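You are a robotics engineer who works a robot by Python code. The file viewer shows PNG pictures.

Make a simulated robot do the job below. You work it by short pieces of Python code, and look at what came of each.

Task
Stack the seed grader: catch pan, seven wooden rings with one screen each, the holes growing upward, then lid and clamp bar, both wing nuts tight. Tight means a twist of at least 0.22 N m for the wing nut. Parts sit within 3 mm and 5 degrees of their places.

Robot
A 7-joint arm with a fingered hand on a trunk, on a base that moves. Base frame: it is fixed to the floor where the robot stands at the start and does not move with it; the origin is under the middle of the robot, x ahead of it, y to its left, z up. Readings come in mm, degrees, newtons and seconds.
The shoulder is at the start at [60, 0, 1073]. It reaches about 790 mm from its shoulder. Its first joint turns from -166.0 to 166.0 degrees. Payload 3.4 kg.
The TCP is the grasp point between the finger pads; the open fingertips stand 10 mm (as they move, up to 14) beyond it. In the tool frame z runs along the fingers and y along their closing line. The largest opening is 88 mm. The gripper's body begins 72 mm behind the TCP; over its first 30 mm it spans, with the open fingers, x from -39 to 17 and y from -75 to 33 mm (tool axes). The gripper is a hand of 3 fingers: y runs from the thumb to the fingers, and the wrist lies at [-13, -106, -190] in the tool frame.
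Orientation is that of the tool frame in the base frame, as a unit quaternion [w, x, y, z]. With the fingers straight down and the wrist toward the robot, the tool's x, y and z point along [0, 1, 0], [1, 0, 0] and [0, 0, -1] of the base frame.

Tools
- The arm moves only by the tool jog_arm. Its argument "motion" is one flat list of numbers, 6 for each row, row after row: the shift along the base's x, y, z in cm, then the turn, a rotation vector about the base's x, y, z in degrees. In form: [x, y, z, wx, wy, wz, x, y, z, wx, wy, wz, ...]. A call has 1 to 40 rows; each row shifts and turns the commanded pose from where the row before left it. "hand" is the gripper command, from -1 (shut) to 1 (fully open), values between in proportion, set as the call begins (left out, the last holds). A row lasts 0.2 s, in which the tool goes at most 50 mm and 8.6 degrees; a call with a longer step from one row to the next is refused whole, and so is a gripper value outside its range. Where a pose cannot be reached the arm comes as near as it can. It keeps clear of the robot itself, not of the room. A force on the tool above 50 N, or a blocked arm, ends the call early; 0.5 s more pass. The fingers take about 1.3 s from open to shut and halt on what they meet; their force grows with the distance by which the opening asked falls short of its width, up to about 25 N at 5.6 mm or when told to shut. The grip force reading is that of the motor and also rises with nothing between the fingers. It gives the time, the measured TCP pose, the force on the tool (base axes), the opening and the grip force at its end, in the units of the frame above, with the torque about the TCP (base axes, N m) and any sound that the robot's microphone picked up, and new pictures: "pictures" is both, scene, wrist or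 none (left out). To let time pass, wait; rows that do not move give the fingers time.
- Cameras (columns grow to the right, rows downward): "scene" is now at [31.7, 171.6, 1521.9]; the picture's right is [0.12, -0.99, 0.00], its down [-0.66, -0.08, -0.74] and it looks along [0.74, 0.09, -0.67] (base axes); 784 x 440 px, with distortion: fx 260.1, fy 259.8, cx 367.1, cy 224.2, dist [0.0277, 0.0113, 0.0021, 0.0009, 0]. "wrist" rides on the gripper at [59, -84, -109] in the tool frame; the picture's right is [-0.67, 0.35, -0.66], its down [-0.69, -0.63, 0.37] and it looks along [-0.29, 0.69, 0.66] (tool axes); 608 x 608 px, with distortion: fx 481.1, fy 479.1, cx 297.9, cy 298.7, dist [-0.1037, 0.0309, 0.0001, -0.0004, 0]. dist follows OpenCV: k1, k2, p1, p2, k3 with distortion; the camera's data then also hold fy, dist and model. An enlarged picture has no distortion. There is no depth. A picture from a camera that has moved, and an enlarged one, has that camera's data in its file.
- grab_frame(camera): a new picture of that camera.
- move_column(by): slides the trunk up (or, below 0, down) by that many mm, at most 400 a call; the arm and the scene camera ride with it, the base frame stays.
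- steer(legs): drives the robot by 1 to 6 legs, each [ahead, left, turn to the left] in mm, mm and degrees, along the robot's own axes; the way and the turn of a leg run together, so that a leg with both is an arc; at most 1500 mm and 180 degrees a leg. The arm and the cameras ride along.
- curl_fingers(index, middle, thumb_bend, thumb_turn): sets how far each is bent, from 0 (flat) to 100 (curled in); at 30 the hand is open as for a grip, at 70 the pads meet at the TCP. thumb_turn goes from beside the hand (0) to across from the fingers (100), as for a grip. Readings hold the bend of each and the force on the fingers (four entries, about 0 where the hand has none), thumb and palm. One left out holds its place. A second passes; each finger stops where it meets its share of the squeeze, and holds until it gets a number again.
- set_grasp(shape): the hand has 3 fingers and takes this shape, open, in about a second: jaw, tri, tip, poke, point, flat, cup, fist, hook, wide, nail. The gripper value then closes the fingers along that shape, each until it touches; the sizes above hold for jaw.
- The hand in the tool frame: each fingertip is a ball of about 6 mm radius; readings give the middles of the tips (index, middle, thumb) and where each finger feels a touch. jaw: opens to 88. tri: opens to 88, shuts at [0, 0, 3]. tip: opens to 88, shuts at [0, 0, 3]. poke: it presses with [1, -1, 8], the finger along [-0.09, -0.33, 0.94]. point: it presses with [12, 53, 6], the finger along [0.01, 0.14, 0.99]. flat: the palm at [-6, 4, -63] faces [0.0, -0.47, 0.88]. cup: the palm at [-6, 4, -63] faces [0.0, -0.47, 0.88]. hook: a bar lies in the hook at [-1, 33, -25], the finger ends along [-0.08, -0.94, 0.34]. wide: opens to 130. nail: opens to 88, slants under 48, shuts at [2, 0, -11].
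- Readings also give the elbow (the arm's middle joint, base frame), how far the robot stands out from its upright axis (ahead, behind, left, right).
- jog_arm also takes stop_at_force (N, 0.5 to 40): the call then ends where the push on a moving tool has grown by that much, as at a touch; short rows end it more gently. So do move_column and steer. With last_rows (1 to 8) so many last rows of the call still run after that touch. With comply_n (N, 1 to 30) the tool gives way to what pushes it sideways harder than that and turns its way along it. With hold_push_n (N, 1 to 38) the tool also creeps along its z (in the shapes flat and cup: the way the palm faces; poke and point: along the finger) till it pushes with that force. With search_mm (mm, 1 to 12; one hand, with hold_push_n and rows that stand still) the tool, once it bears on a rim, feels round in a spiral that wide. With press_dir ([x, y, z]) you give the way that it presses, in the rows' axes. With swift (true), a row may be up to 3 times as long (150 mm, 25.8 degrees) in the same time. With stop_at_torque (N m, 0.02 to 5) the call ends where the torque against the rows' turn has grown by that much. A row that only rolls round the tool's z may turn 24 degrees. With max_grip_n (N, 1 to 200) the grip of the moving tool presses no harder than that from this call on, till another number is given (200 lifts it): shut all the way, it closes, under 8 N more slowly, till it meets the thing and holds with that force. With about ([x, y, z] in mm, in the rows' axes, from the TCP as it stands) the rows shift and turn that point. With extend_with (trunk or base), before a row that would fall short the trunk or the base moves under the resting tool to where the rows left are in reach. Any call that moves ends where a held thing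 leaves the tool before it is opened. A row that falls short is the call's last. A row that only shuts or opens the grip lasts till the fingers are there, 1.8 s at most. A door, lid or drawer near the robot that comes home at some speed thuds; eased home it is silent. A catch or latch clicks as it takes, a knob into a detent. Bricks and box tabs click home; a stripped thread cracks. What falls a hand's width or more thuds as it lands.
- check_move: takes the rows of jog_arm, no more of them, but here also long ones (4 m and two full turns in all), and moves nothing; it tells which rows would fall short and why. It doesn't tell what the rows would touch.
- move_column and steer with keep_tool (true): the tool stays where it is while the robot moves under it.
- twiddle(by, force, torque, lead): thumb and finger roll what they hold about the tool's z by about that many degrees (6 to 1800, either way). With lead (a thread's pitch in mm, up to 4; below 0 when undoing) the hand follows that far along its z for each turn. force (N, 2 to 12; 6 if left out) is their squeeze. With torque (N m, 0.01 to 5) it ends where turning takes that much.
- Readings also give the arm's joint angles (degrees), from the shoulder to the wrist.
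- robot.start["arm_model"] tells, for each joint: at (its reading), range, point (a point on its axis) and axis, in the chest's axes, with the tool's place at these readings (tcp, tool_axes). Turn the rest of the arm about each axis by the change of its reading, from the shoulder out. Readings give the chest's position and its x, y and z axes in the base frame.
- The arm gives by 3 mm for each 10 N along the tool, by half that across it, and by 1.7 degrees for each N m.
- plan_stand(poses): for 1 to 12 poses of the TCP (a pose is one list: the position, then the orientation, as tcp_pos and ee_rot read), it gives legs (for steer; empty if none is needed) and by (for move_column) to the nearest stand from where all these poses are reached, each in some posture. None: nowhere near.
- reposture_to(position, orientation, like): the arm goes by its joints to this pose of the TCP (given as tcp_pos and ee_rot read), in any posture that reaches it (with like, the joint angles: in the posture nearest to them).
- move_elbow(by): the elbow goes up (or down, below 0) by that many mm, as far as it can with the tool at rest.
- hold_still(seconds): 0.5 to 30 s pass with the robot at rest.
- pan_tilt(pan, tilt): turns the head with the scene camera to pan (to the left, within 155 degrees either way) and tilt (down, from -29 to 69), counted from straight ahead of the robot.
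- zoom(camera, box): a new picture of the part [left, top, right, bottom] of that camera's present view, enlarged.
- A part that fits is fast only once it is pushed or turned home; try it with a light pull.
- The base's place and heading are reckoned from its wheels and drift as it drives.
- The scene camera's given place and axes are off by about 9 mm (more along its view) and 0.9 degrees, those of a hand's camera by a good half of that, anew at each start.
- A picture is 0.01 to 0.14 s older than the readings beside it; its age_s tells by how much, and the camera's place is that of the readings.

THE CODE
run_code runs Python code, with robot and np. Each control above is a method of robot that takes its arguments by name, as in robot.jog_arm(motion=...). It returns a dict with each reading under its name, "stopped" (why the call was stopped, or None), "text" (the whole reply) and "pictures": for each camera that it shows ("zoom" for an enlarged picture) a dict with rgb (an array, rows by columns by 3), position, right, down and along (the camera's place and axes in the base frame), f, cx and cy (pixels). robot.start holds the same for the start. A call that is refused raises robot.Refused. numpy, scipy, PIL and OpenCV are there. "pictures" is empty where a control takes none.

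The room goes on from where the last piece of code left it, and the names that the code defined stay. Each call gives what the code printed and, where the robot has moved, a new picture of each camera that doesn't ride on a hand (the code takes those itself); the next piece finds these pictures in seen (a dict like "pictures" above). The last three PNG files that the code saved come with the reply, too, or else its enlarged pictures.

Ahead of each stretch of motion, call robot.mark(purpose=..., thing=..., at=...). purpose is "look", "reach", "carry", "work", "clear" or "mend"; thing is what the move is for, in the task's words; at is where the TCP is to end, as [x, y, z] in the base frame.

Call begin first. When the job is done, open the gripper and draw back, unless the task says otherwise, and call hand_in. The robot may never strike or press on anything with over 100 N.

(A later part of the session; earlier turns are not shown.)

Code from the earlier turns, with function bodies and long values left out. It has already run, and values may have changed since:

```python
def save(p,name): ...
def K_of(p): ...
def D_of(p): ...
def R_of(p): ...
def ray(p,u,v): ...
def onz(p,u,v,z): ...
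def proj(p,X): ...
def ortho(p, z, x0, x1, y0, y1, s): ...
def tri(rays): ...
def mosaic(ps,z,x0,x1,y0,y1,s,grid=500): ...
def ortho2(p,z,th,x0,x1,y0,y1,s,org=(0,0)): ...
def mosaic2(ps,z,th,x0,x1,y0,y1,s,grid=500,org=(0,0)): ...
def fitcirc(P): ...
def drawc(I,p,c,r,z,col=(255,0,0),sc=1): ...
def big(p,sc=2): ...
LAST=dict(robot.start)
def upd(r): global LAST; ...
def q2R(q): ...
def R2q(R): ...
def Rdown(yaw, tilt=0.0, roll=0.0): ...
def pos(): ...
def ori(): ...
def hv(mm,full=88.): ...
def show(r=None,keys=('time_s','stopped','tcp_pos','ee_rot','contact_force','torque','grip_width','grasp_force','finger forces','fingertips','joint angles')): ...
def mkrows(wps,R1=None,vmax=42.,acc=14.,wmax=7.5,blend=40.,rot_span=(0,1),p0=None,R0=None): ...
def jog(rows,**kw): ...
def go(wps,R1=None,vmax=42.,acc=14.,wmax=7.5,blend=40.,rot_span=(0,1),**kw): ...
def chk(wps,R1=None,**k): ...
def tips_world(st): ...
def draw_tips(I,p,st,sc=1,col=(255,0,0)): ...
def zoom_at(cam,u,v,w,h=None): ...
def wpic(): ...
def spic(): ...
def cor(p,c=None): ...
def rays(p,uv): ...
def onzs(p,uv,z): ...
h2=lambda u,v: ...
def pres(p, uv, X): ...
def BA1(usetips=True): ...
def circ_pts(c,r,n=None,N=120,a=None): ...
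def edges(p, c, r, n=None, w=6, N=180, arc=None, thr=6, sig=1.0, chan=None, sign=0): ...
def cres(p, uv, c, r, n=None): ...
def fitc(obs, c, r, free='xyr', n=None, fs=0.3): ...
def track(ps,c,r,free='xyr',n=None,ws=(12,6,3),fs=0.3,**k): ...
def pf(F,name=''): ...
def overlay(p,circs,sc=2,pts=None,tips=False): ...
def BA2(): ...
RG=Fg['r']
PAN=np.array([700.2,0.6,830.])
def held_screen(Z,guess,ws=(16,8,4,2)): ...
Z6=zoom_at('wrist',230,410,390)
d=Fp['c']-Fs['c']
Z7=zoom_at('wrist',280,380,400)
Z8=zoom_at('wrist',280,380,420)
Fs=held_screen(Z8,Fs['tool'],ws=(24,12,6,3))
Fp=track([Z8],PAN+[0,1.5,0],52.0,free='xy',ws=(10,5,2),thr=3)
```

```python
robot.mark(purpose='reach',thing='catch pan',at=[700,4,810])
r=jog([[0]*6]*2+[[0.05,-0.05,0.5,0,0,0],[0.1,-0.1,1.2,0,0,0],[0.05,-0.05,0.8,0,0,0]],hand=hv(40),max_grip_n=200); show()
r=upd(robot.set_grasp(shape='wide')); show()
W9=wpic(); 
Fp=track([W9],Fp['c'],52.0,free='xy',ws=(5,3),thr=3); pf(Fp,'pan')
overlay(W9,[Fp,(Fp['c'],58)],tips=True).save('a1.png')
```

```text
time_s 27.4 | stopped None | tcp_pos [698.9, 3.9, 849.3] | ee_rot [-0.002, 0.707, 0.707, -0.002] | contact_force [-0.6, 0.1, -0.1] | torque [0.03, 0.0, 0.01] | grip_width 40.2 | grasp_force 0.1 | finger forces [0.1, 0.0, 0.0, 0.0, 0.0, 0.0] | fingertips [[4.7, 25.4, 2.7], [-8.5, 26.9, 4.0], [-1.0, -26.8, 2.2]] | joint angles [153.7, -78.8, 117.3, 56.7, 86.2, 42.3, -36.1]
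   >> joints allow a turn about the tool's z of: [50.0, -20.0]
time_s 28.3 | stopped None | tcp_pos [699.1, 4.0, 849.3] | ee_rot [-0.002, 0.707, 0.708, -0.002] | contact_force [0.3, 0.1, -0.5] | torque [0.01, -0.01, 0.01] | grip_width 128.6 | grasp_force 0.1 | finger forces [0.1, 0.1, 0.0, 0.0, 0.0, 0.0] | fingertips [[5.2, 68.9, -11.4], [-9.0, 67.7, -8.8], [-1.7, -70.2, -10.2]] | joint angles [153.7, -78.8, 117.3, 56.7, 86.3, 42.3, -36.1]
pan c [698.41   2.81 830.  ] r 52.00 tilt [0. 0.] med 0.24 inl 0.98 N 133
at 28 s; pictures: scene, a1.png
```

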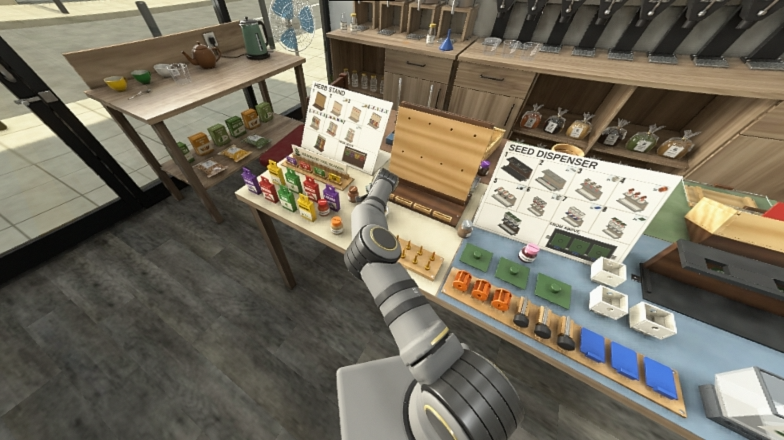

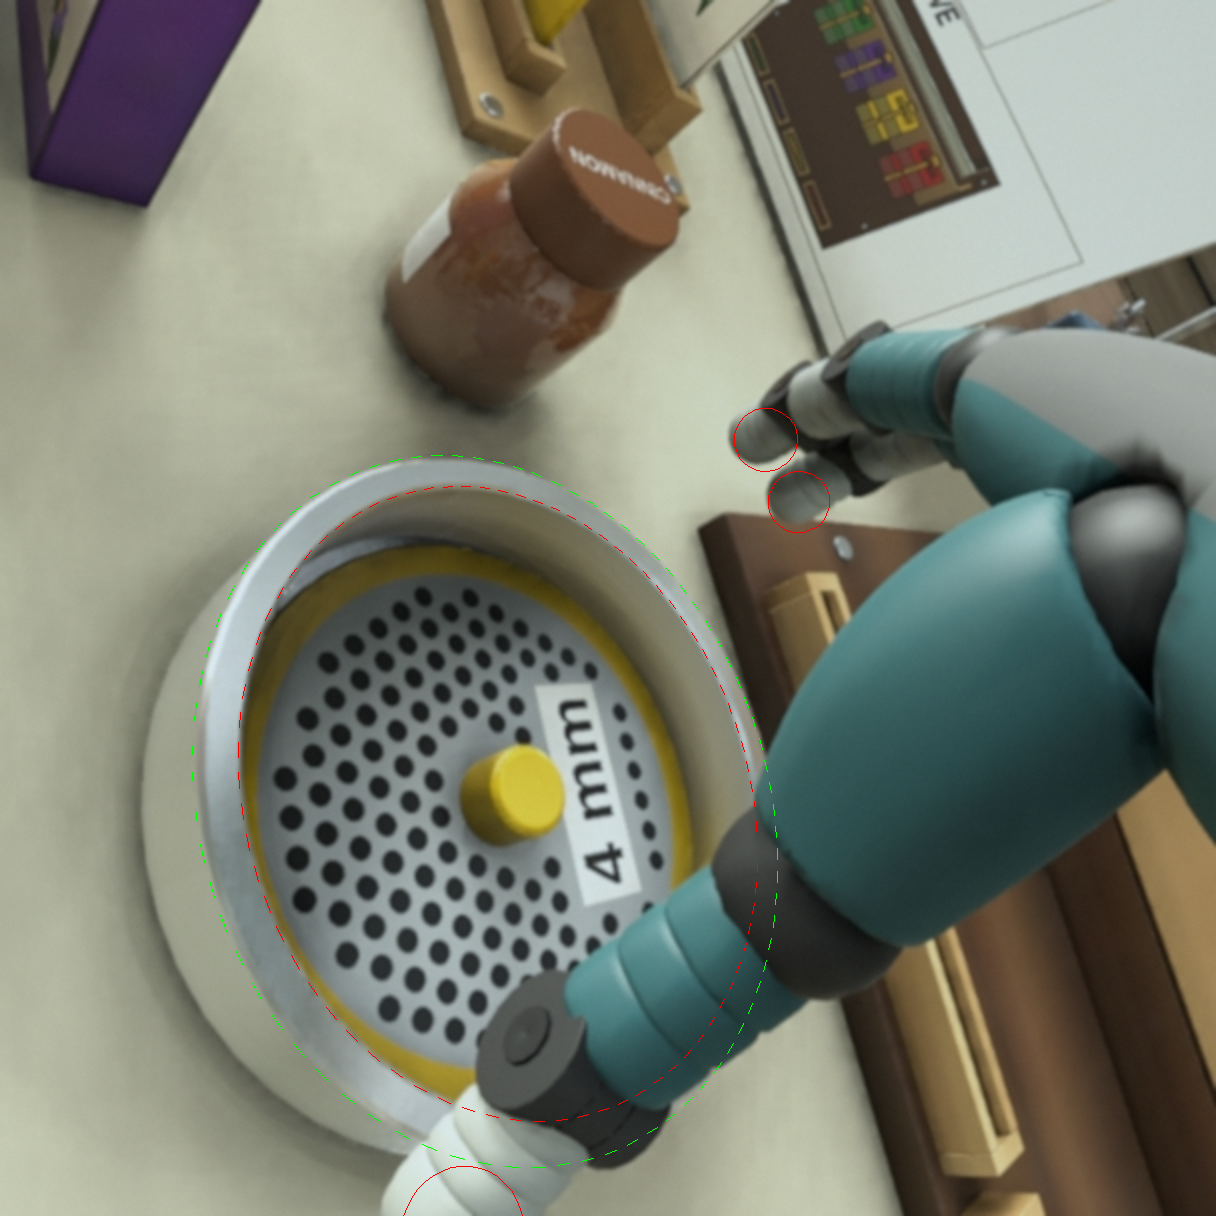

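```python
r=jog([[0.04,0.03,-0.8,0,0,0],[0.04,0.02,-1.0,0,0,0]]+[[0,0,-0.5,0,0,0]]*4,stop_at_force=3); show()
if not r['stopped']:
    r=jog([[0]*6]*5,hand=-1,max_grip_n=15); show()
W10=wpic(); overlay(W10,[Fp,(Fp['c'],58)],tips=True).save('a1.png')
```

```text
time_s 30.6 | stopped stopped in row 6: the force on the tool changed by as much as was asked; the commanded pose now lies on the row's line, as far along as the tool got | tcp_pos [700.8, 5.0, 815.6] | ee_rot [-0.003, 0.707, 0.707, -0.003] | contact_force [-0.5, 0.4, 0.6] | torque [0.0, 0.03, -0.02] | grip_width 129.8 | grasp_force 0.0 | finger forces [0.0, 0.0, 0.0, 0.0, 1.0, 0.0] | fingertips [[4.6, 70.1, -12.2], [-8.8, 71.5, -11.4], [0.0, -70.6, -13.5]] | joint angles [155.6, -82.8, 118.9, 53.4, 87.6, 39.7, -36.0]
   >> touch: [-, -, [0.5, -58.9, -14.5]] / joints allow a turn about the tool's z of: [40.0, -20.0] / stopped in row 6: the force on the tool changed by as much as was asked; the commanded pose now lies on the row's line, as far along as the tool got
at 31 s; pictures: scene, a1.png
```

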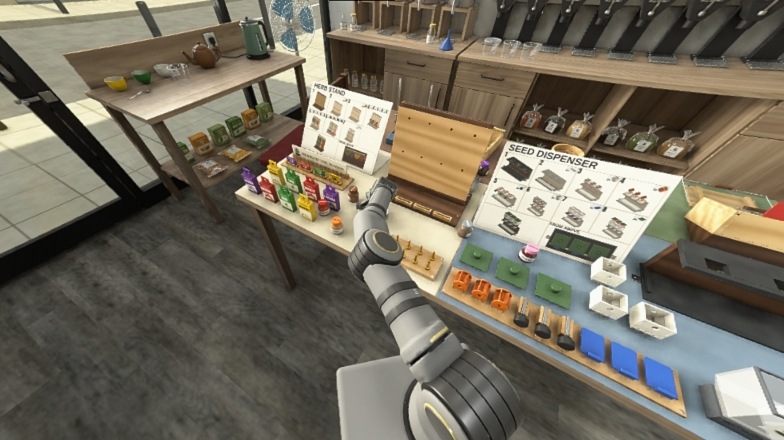

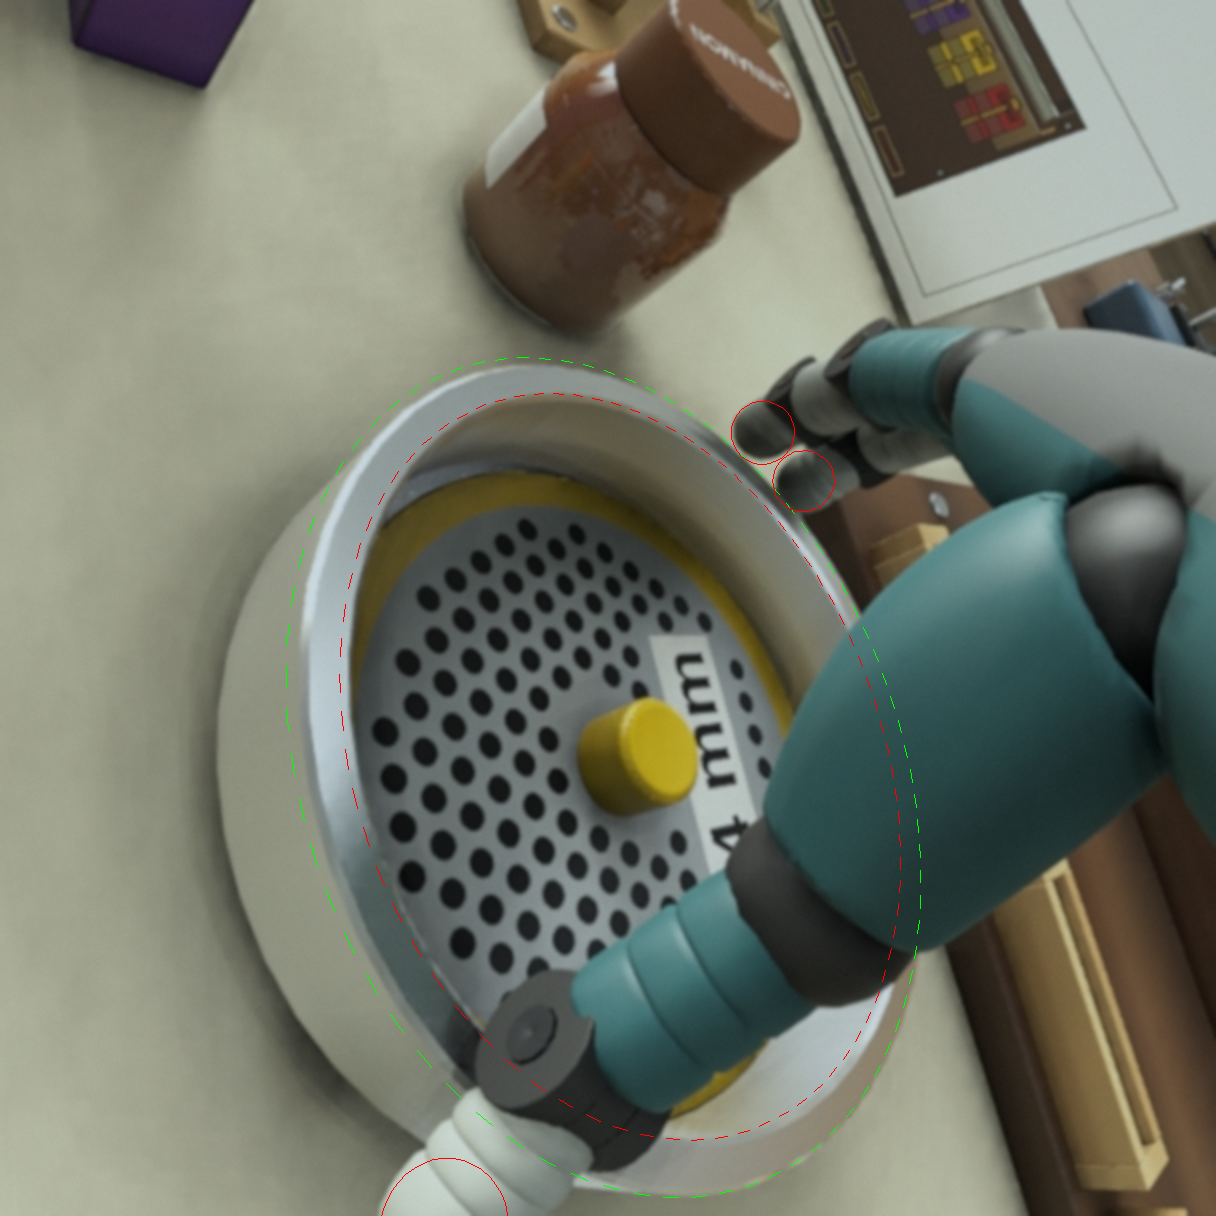

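```python
Fp=track([W10],[699.5,2.5,830],52.0,free='xy',ws=(8,4,2),thr=3); pf(Fp,'pan')
PAN=Fp['c'].copy()
tgt=np.array([PAN[0]-55,PAN[1]+1.5,845.])
robot.mark(purpose='reach',thing='catch pan',at=[tgt[0],tgt[1],824.5])
r=jog([[0,0,0.8,0,0,0],[-0.2,0,1.4,0,0,0]])
r=go([[pos()[0]-12,tgt[1],853],[tgt[0]+5,tgt[1],853],tgt],Rdown(0),vmax=11,acc=8,blend=8,hand=hv(26,130)); show()
W11=wpic(); Fp=track([W11],PAN,52.0,free='xy',ws=(8,4,2),thr=3); pf(Fp,'pan')
overlay(W11,[Fp,(Fp['c'],58)],tips=True).save('a1.png')
```

```text
pan c [699.04   2.15 830.  ] r 52.00 tilt [0. 0.] med 0.15 inl 0.93 N 90
time_s 33.4 | stopped None | tcp_pos [643.8, 7.1, 846.3] | ee_rot [0.0, 0.709, 0.705, 0.0] | contact_force [0.0, -0.1, 0.2] | torque [0.03, 0.01, 0.02] | grip_width 33.3 | grasp_force 9.0 | finger forces [0.0, 0.0, 0.0, 0.0, 0.0, 0.1] | fingertips [[5.1, 19.8, 4.1], [-8.4, 20.1, 2.3], [0.6, -25.4, 3.2]] | joint angles [143.3, -69.6, 120.1, 80.9, 94.5, 37.8, -52.9]
   >> joints allow a turn about the tool's z of: [80.0, -50.0]
pan c [698.83   2.23 830.  ] r 52.00 tilt [0. 0.] med 0.17 inl 0.93 N 95
at 33 s; pictures: scene, a1.png
```

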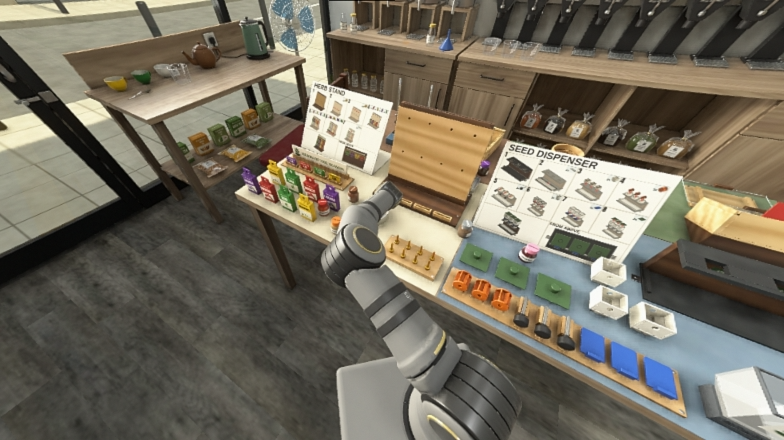

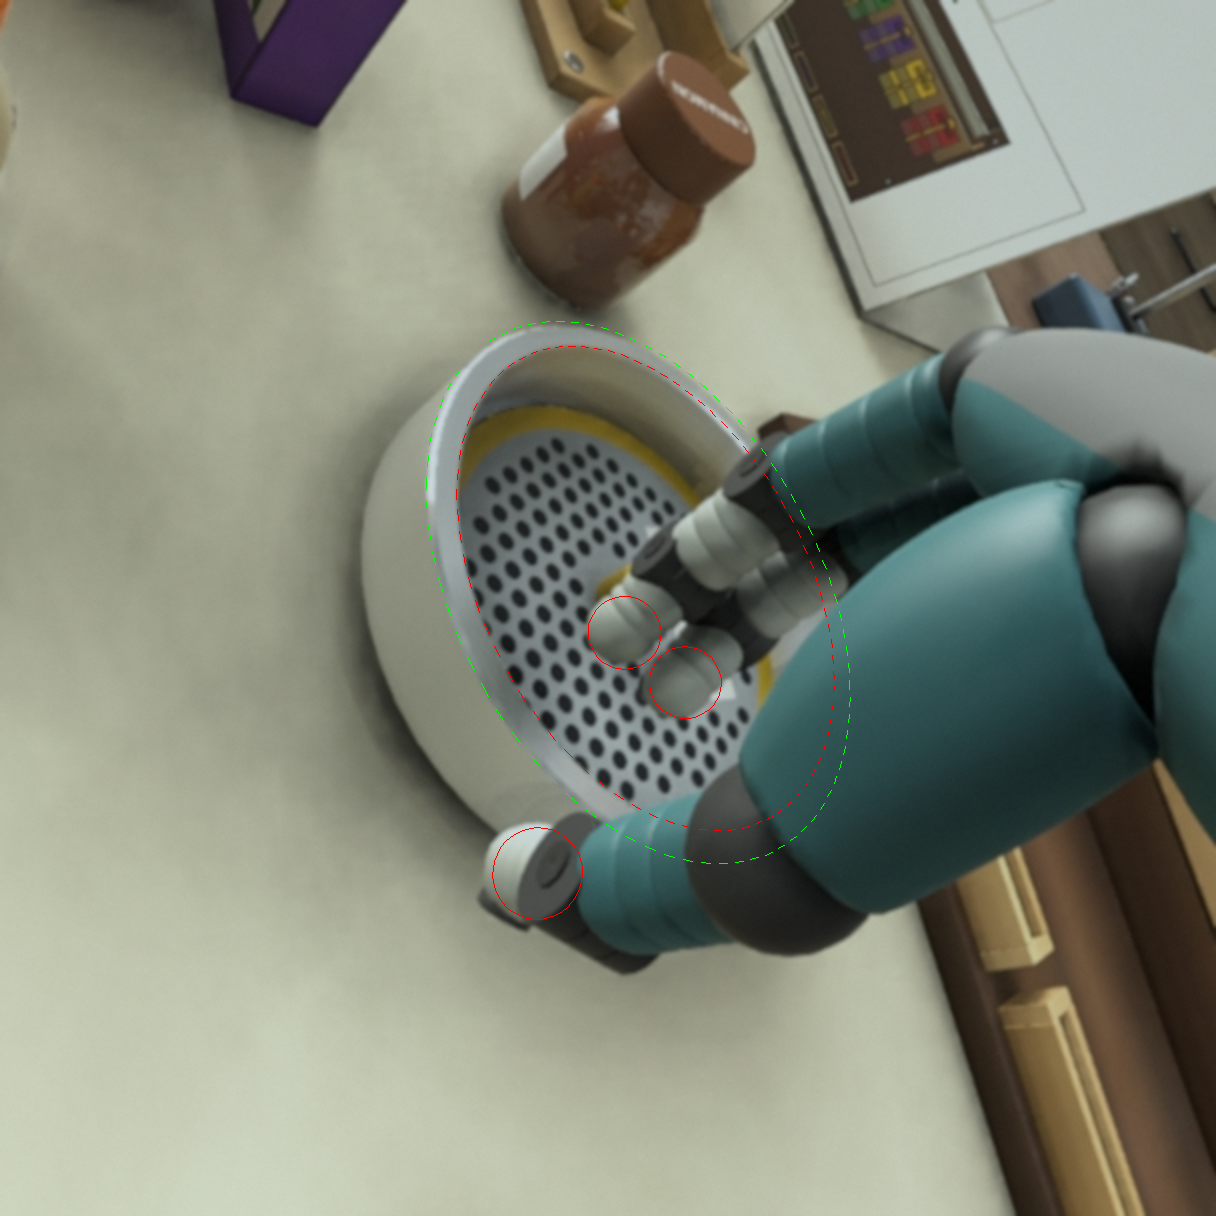

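```python
r=go([PAN[0]-55,PAN[1]+1.8,825],Rdown(0,-5),vmax=7,acc=5,stop_at_force=3); show()
r=jog([[0]*6]*5,hand=-1,max_grip_n=200); show()
W12=wpic(); Fp=track([W12],PAN,52.0,free='xy',ws=(8,4,2),thr=3); pf(Fp,'pan')
overlay(W12,[Fp,(Fp['c'],58)],tips=True).save('a1.png')
```

```text
time_s 35.1 | stopped None | tcp_pos [645.1, 3.3, 824.4] | ee_rot [0.032, 0.705, 0.708, 0.03] | contact_force [-0.8, 0.0, 0.1] | torque [-0.02, -0.01, 0.03] | grip_width 24.5 | grasp_force 0.0 | finger forces [0.0, 0.0, 0.1, 0.0, 0.0, 0.0] | fingertips [[4.5, 19.6, 2.9], [-8.8, 18.4, 2.7], [0.7, -20.2, 1.9]] | joint angles [143.6, -70.2, 123.8, 84.9, 109.6, 32.9, -68.9]
   >> joints allow a turn about the tool's z of: [10.0, -60.0]
time_s 37.0 | stopped None | tcp_pos [645.3, 3.2, 824.1] | ee_rot [0.033, 0.705, 0.707, 0.03] | contact_force [-0.2, 0.0, 0.5] | torque [0.04, 0.01, 0.0] | grip_width 0.3 | grasp_force 24.9 | finger forces [16.3, 6.0, 0.0, 0.0, 22.6, 0.1] | fingertips [[5.3, 5.4, 4.5], [-9.5, 4.5, 3.3], [0.0, -7.2, 2.3]] | joint angles [143.6, -70.3, 123.8, 84.9, 109.7, 32.8, -68.9]
   >> mean force: [-0.14, 0.01, 0.1] / touch: [[4.5, 2.4, 3.0], [-8.3, 3.0, 2.0], [0.4, -4.9, 1.9]] / joints allow a turn about the tool's z of: [10.0, -60.0]
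pan c [698.86   3.3  830.  ] r 52.00 tilt [0. 0.] med 0.08 inl 0.93 N 81
at 37 s; pictures: scene, a1.png
```

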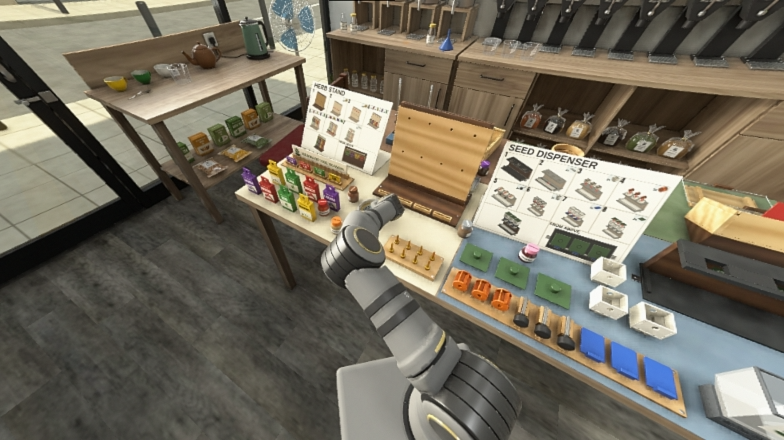

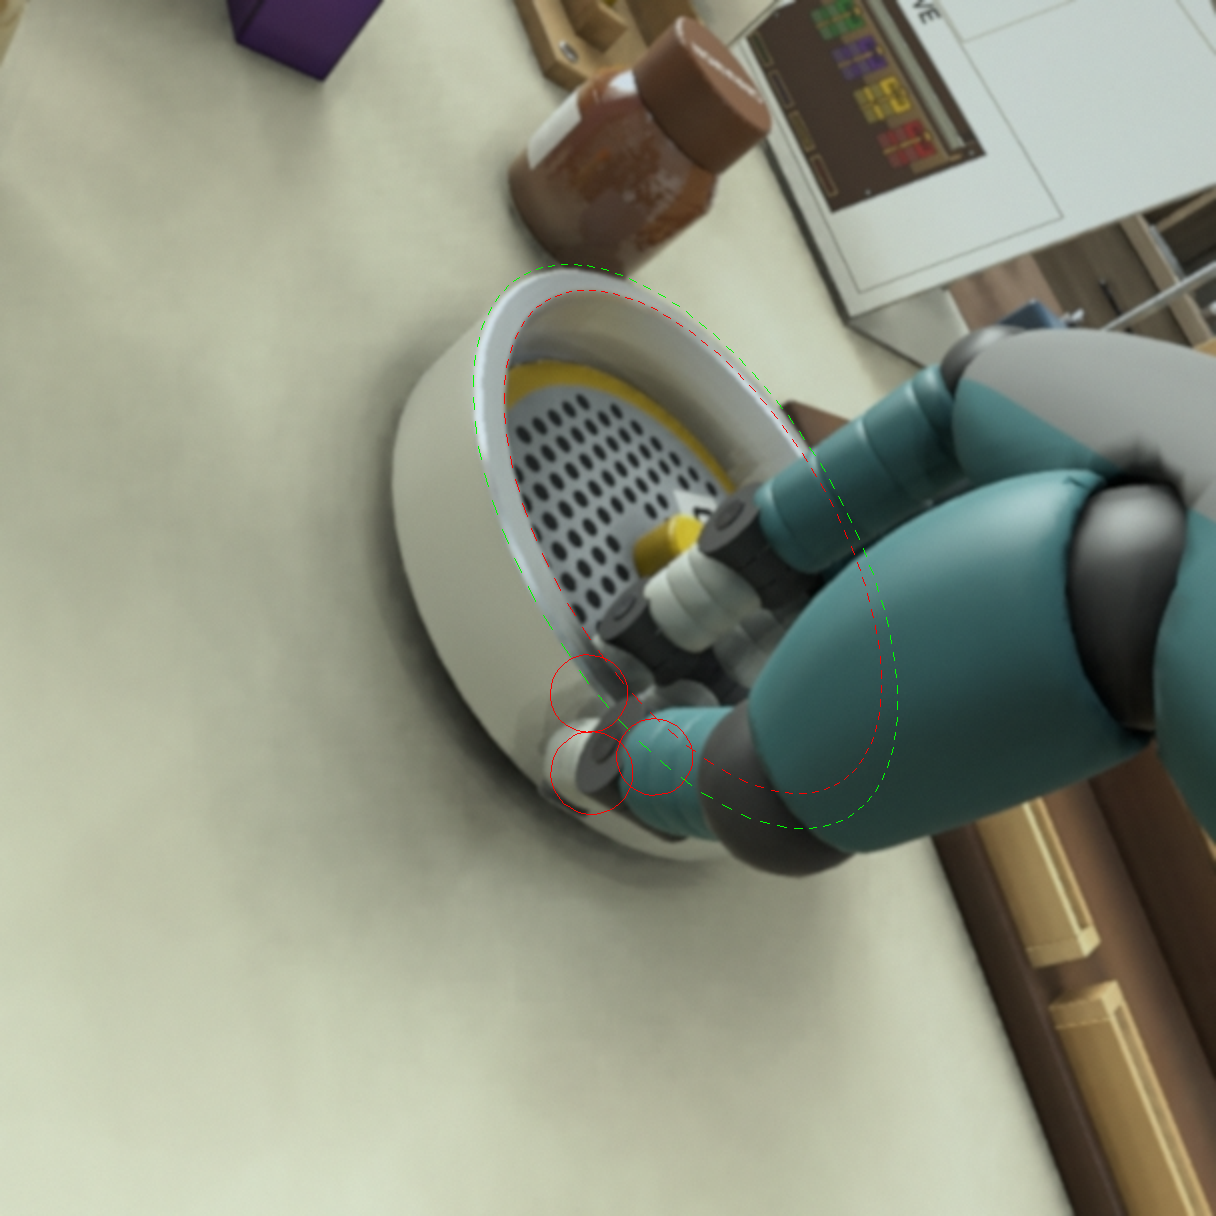

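```python
robot.mark(purpose='carry',thing='catch pan',at=[420,60,1000])
r=go([pos()+[0,0,45]],None,vmax=14,acc=5); show()
def held_ring(Z,guess,r_in=52.0,r_out=None,n0=None,ws=(16,8,4,2),**k):
    st=Z['st']; R=q2R(st['ee_rot']); P=np.array(st['tcp_pos'])
    F=track([Z],P+R@guess,r_in,free='xyzab',n=n0,ws=ws,**k)
    F['tool']=R.T@(F['c']-P); n=F['n']/np.linalg.norm(F['n']); F['ntool']=R.T@n; return F
g=q2R(W12['st']['ee_rot']).T@(Fp['c']-np.array(W12['st']['tcp_pos'])); print(g)
Z13=zoom_at('wrist',320,290,340)
overlay(Z13,[(pos()+ori()@g,52),(pos()+ori()@g,58)]).save('a1.png')
```

```text
time_s 38.6 | stopped None | tcp_pos [643.4, 3.4, 867.4] | ee_rot [0.031, 0.705, 0.708, 0.029] | contact_force [0.3, 0.0, -2.5] | torque [-0.05, 0.08, -0.03] | grip_width 0.6 | grasp_force 25.0 | finger forces [17.7, 9.8, 0.0, 0.0, 26.7, 0.0] | fingertips [[5.7, 5.5, 4.1], [-10.7, 8.4, 3.9], [-1.9, -6.4, 1.1]] | joint angles [141.3, -65.6, 119.8, 86.7, 102.0, 35.4, -62.8]
   >> touch: [[4.6, 3.9, 0.6], [-9.4, 4.7, 2.1], [-1.5, -2.9, 1.6]] / joints allow a turn about the tool's z of: [90.0, -60.0]
[-0.07 53.88 -1.11]
at 39 s; pictures: scene, a1.png
```

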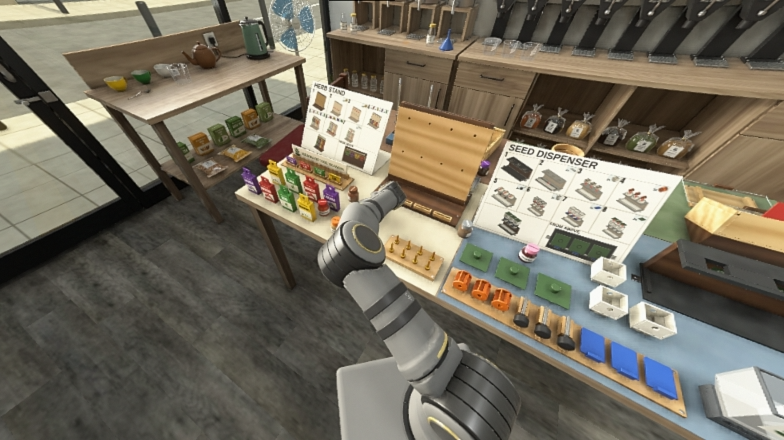

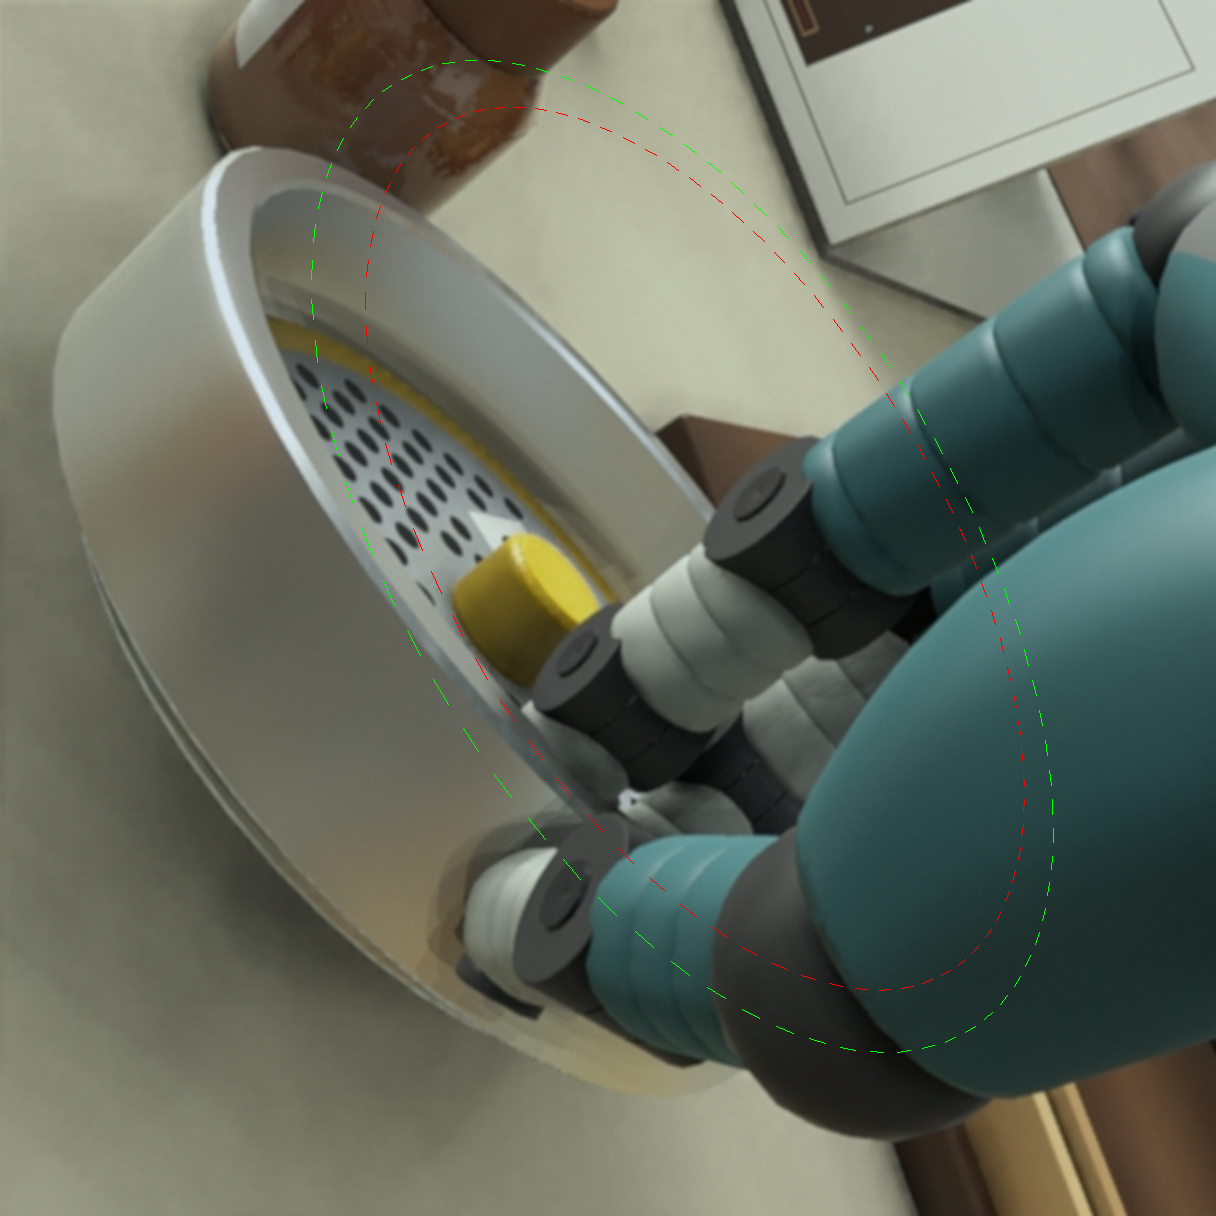

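```python
inn=np.array([h2(*u) for u in [(250,235),(262,205),(290,188),(345,200),(420,245),(500,310),(600,405),(690,505),(265,310),(300,400),(360,505),(440,615),(520,705)]])
F=fitc([(Z13,inn)],pos()+ori()@np.array([0,52,18]),52,'xyzab',n=[0.35,0,1],fs=1); pf(F,'manual')
F=track([Z13],F['c'],52,free='xyzab',n=F['n'],ws=(4,2),arc=(0,170),thr=3); pf(F,'auto')
print('tool',ori().T@(F['c']-pos()))
n=F['n']/np.linalg.norm(F['n'])
print('lowest',circ_pts(F['c']-n*24,58,n)[:,2].min(),circ_pts(F['c']-n*30,51,n)[:,2].min())
overlay(Z13,[F,(F['c'],58,F['n']),(F['c']-n*24,58,F['n'])]).save('a1.png')
r=upd(robot.hold_still(seconds=2)); show()
Z14=zoom_at('wrist',320,290,340)
F2=track([Z14],F['c'],52,free='xyzab',n=F['n'],ws=(8,4,2),arc=(0,170),thr=3); pf(F2,'auto')
overlay(Z14,[F2]).save('a2.png')
```

```text
manual c [690.22   9.94 861.34] r 52.00 tilt [20.63  1.28] med 0.15 inl 1.00 N 13
auto c [698.14   9.94 856.26] r 52.00 tilt [19.29  1.59] med 0.06 inl 1.00 N 77
tool [ 6.34 53.63 15.72]
lowest 814.9679476079015 811.5231356510453
time_s 40.6 | stopped None | tcp_pos [643.4, 3.4, 867.3] | ee_rot [0.031, 0.705, 0.708, 0.029] | contact_force [0.1, -0.2, -1.8] | torque [-0.02, 0.11, -0.01] | grip_width 0.6 | grasp_force 25.1 | finger forces [18.2, 8.8, 0.0, 0.0, 26.3, 0.0] | fingertips [[5.7, 5.5, 4.1], [-10.0, 6.1, 2.5], [0.9, -6.3, 2.6]] | joint angles [141.3, -65.6, 119.8, 86.7, 102.0, 35.4, -62.8]
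   >> mean force: [-0.15, 0.07, -2.05] / touch: [[4.7, 3.9, 2.7], [-9.4, 1.7, 2.0], [0.1, -3.0, 2.7]]
auto c [553.82   9.5  968.63] r 52.00 tilt [36.35 14.19] med 0.00 inl 1.00 N 6
at 41 s; pictures: scene, a1.png, a2.png
```

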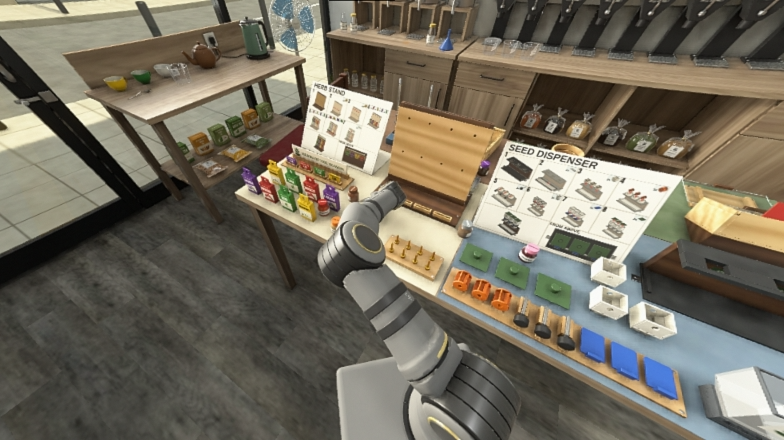

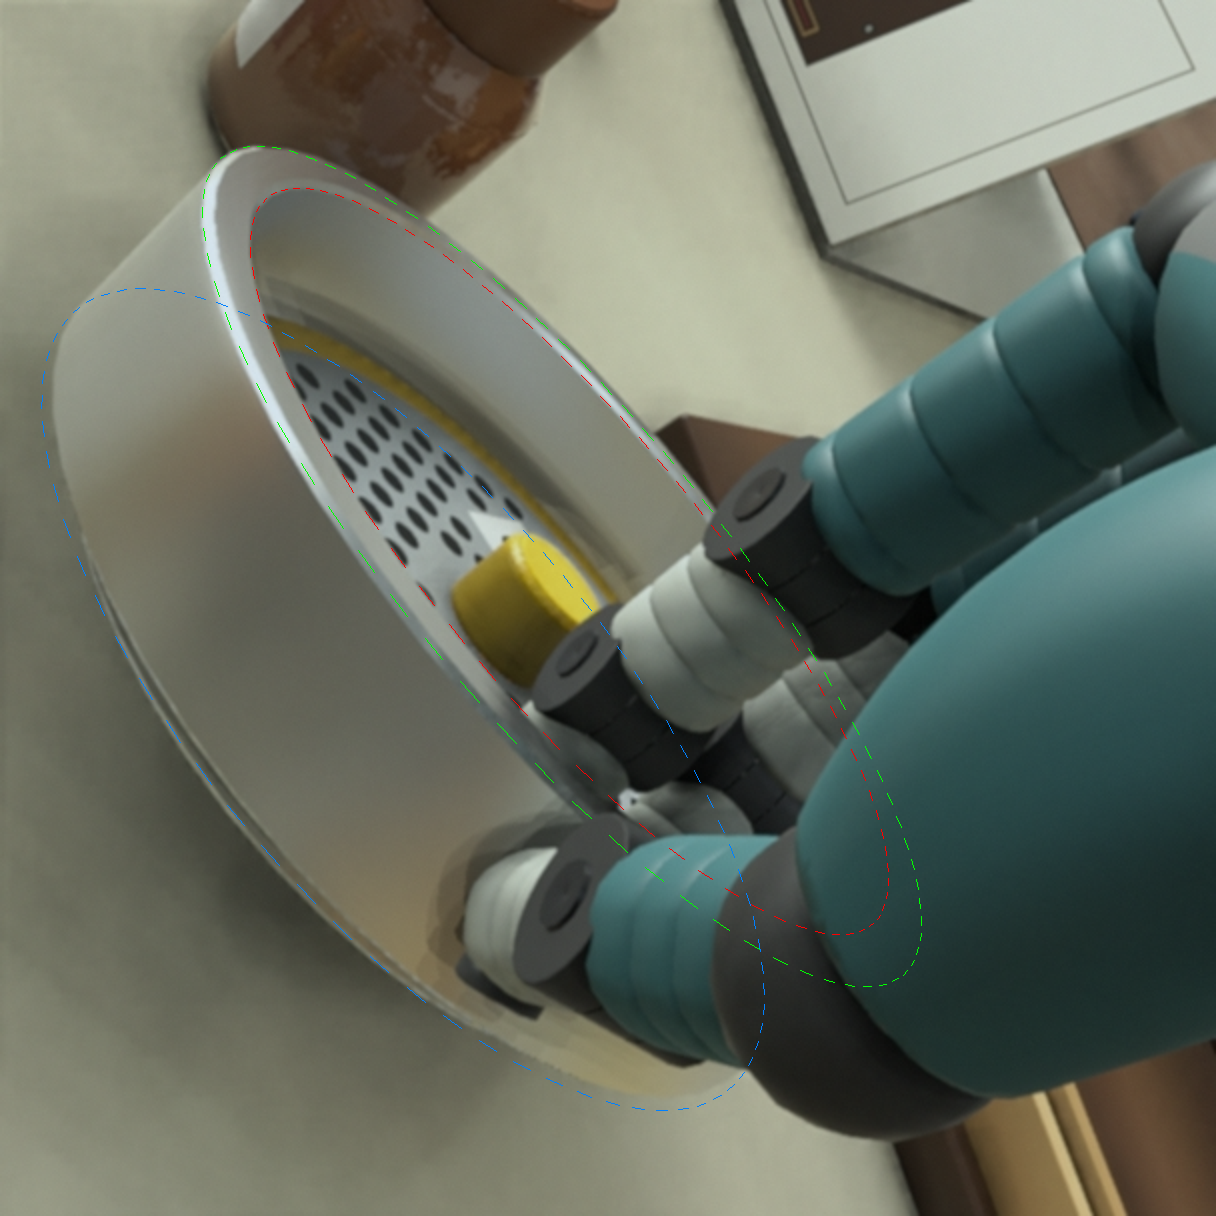

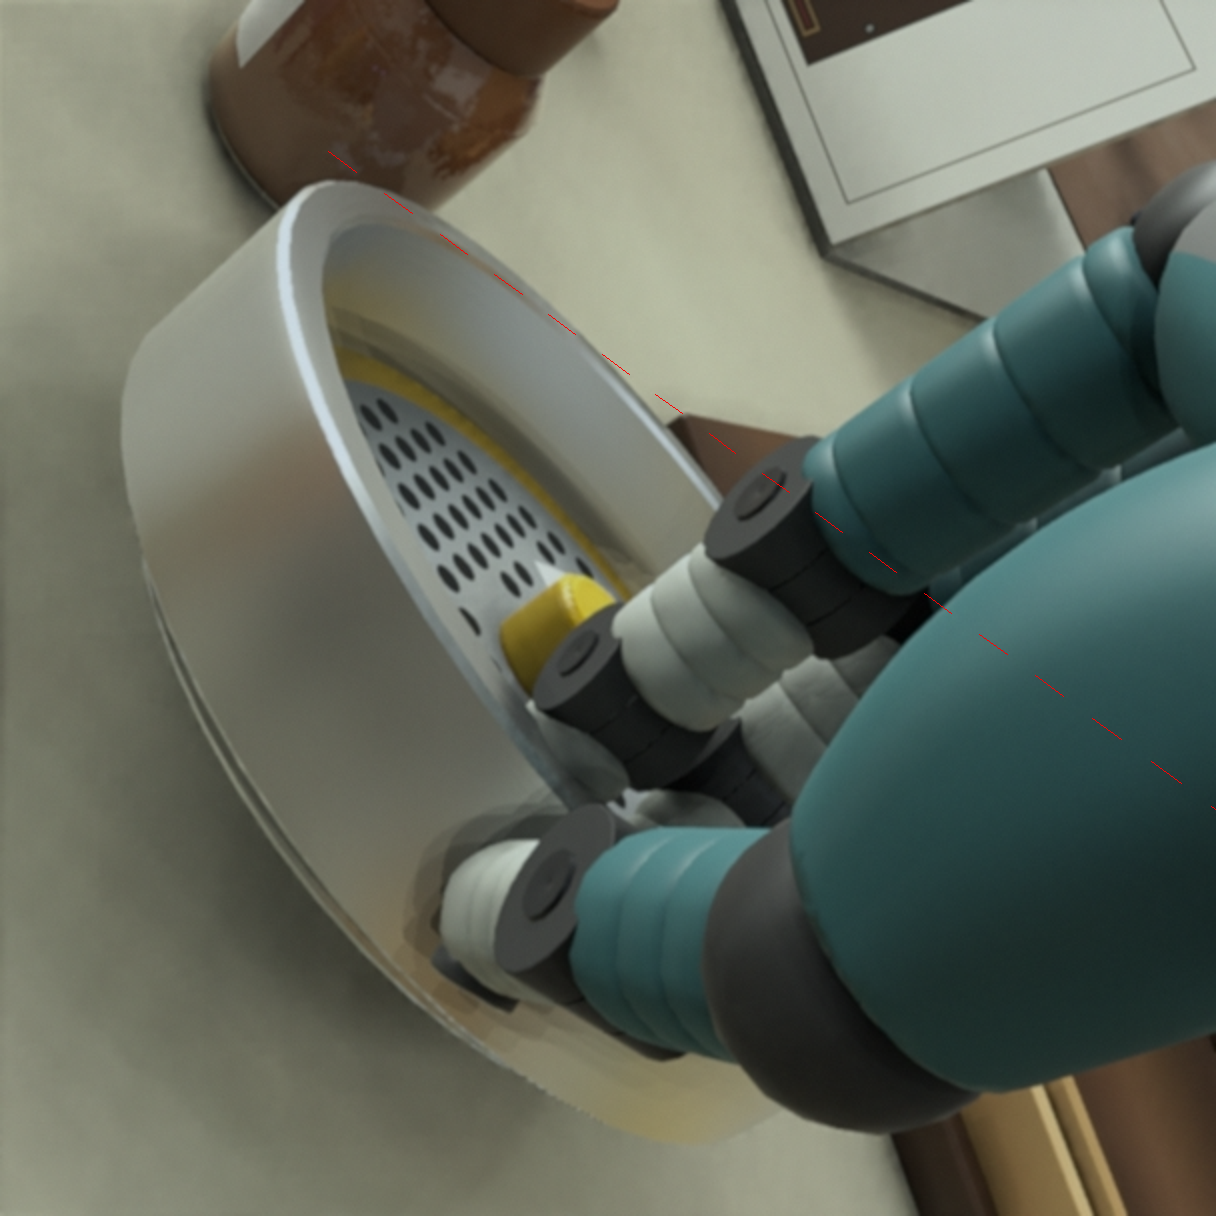

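```python
inn=np.array([h2(*u) for u in [(322,275),(335,240),(365,224),(420,235),(490,280),(570,350),(640,420),(705,500),(335,345),(365,430),(410,520),(470,615),(530,695)]])
F2=fitc([(Z14,inn)],F['c'],52,'xyzab',n=F['n'],fs=1); pf(F2,'manual')
F2=track([Z14],F2['c'],52,free='xyzab',n=F2['n'],ws=(3,2),arc=(0,170),thr=3); pf(F2,'auto'); print('tool',ori().T@(F2['c']-pos()))
r=upd(robot.hold_still(seconds=4)); show()
Z15=zoom_at('wrist',320,290,340)
overlay(Z15,[F2,(F2['c'],58,F2['n'])]).save('a1.png')
```

```text
manual c [701.21   2.01 855.29] r 52.00 tilt [18.16 -0.47] med 0.09 inl 1.00 N 13
auto c [711.29   1.59 848.51] r 52.00 tilt [16.92 -0.28] med 0.05 inl 1.00 N 73
tool [-2.04 66.05 24.48]
time_s 44.6 | stopped None | tcp_pos [643.4, 3.4, 867.3] | ee_rot [0.031, 0.705, 0.708, 0.029] | contact_force [0.0, 0.0, -2.8] | torque [0.01, 0.06, 0.01] | grip_width 0.3 | grasp_force 25.0 | finger forces [16.7, 9.5, 0.0, 0.0, 25.5, 0.0] | fingertips [[6.1, 6.0, 3.8], [-8.3, 6.1, 3.0], [0.5, -7.7, 2.6]] | joint angles [141.3, -65.6, 119.8, 86.7, 102.0, 35.4, -62.8]
   >> mean force: [-0.02, 0.03, -2.0] / touch: [[6.7, 3.8, 2.4], [-7.9, 2.7, 0.9], [1.0, -2.6, 3.7]]
at 45 s; pictures: scene, a1.png
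```

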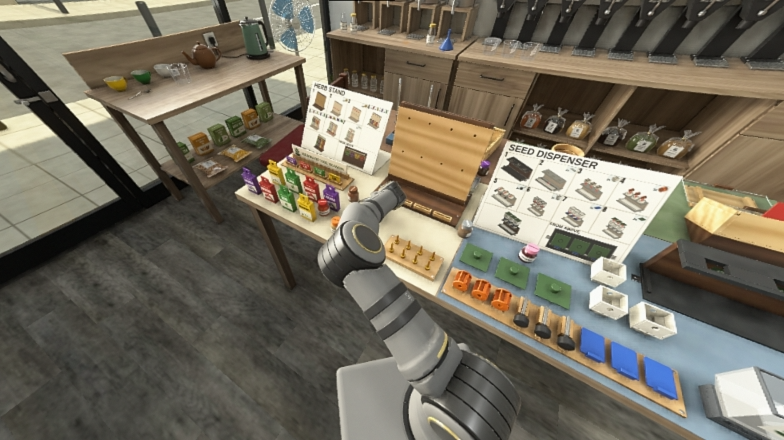

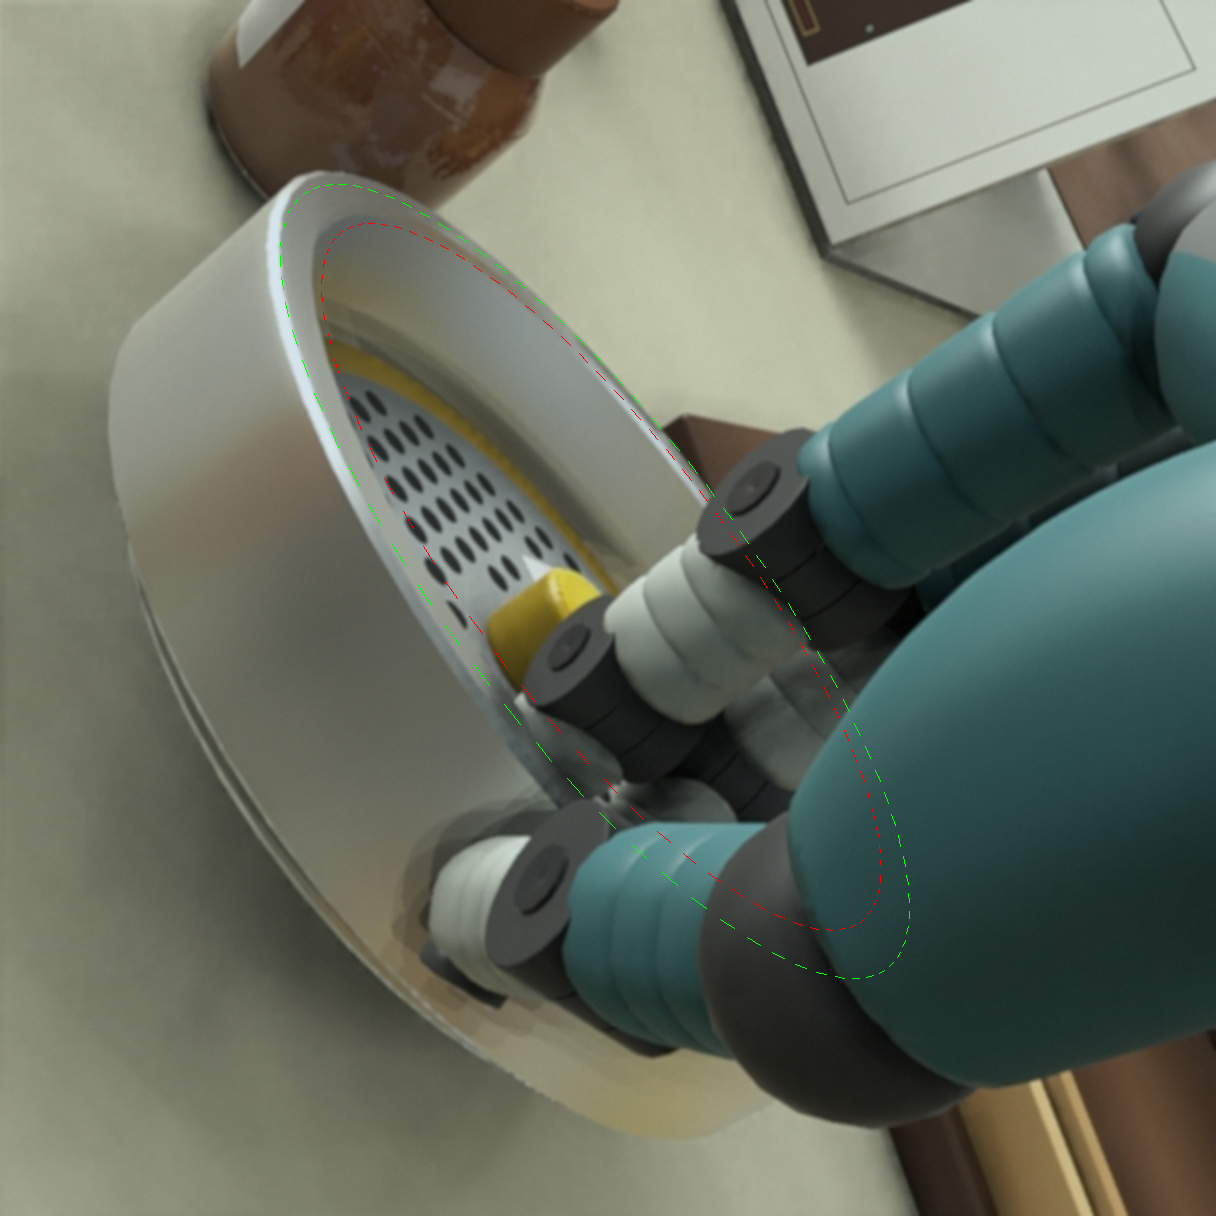

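```python
wps=[[635,3,950],[400,20,1020]]
print(chk(wps,Rdown(0,-14),blend=60))
r=go(wps,Rdown(0,-14),vmax=30,acc=6,blend=60); show(); print(LAST['stands out'],LAST['elbow'])
Z16=zoom_at('wrist',320,290,340); save(Z16,'a1.png')
```

```text
would fall short: row 10, 11 (row 10: joint 4 at its end (1 is at the shoulder); short by 10.0 mm and 0.0 degrees; the last pose is in reach with the trunk moved by -50.0 mm; with extend_with the robot looks for a place from which the rows are in reach)
fingertips at the last pose, as now bent (base frame): [[409.0, 25.0, 1019.0], [409.0, 11.0, 1020.0], [396.0, 20.0, 1018.0]]
time_s 48.0 | stopped None | tcp_pos [418.6, 19.4, 1016.2] | ee_rot [0.085, 0.702, 0.703, 0.083] | contact_force [0.0, 0.9, -2.1] | torque [-0.03, 0.12, 0.02] | grip_width 0.4 | grasp_force 24.7 | finger forces [15.2, 10.5, 0.0, 0.1, 25.5, 0.1] | fingertips [[5.7, 5.4, 3.9], [-6.6, 6.8, 2.7], [-0.5, -6.2, 1.9]] | joint angles [68.1, -44.3, 57.9, 146.5, 93.7, 35.8, -74.0]
   >> touch: [[5.8, 2.3, 1.3], [-8.6, 3.8, 2.0], [-0.2, -3.5, 3.6]] / out of reach, approached as far as the arm can: row 14 (row 14: joint 4 at its end (1 is at the shoulder); short by 6.0 mm and 0.0 degrees) / joints allow a turn about the tool's z of: [0.0, -230.0]
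[453.0, 245.0, 242.0, 237.0] [23.7, 166.7, 1275.9]
at 48 s; pictures: scene, a1.png
```

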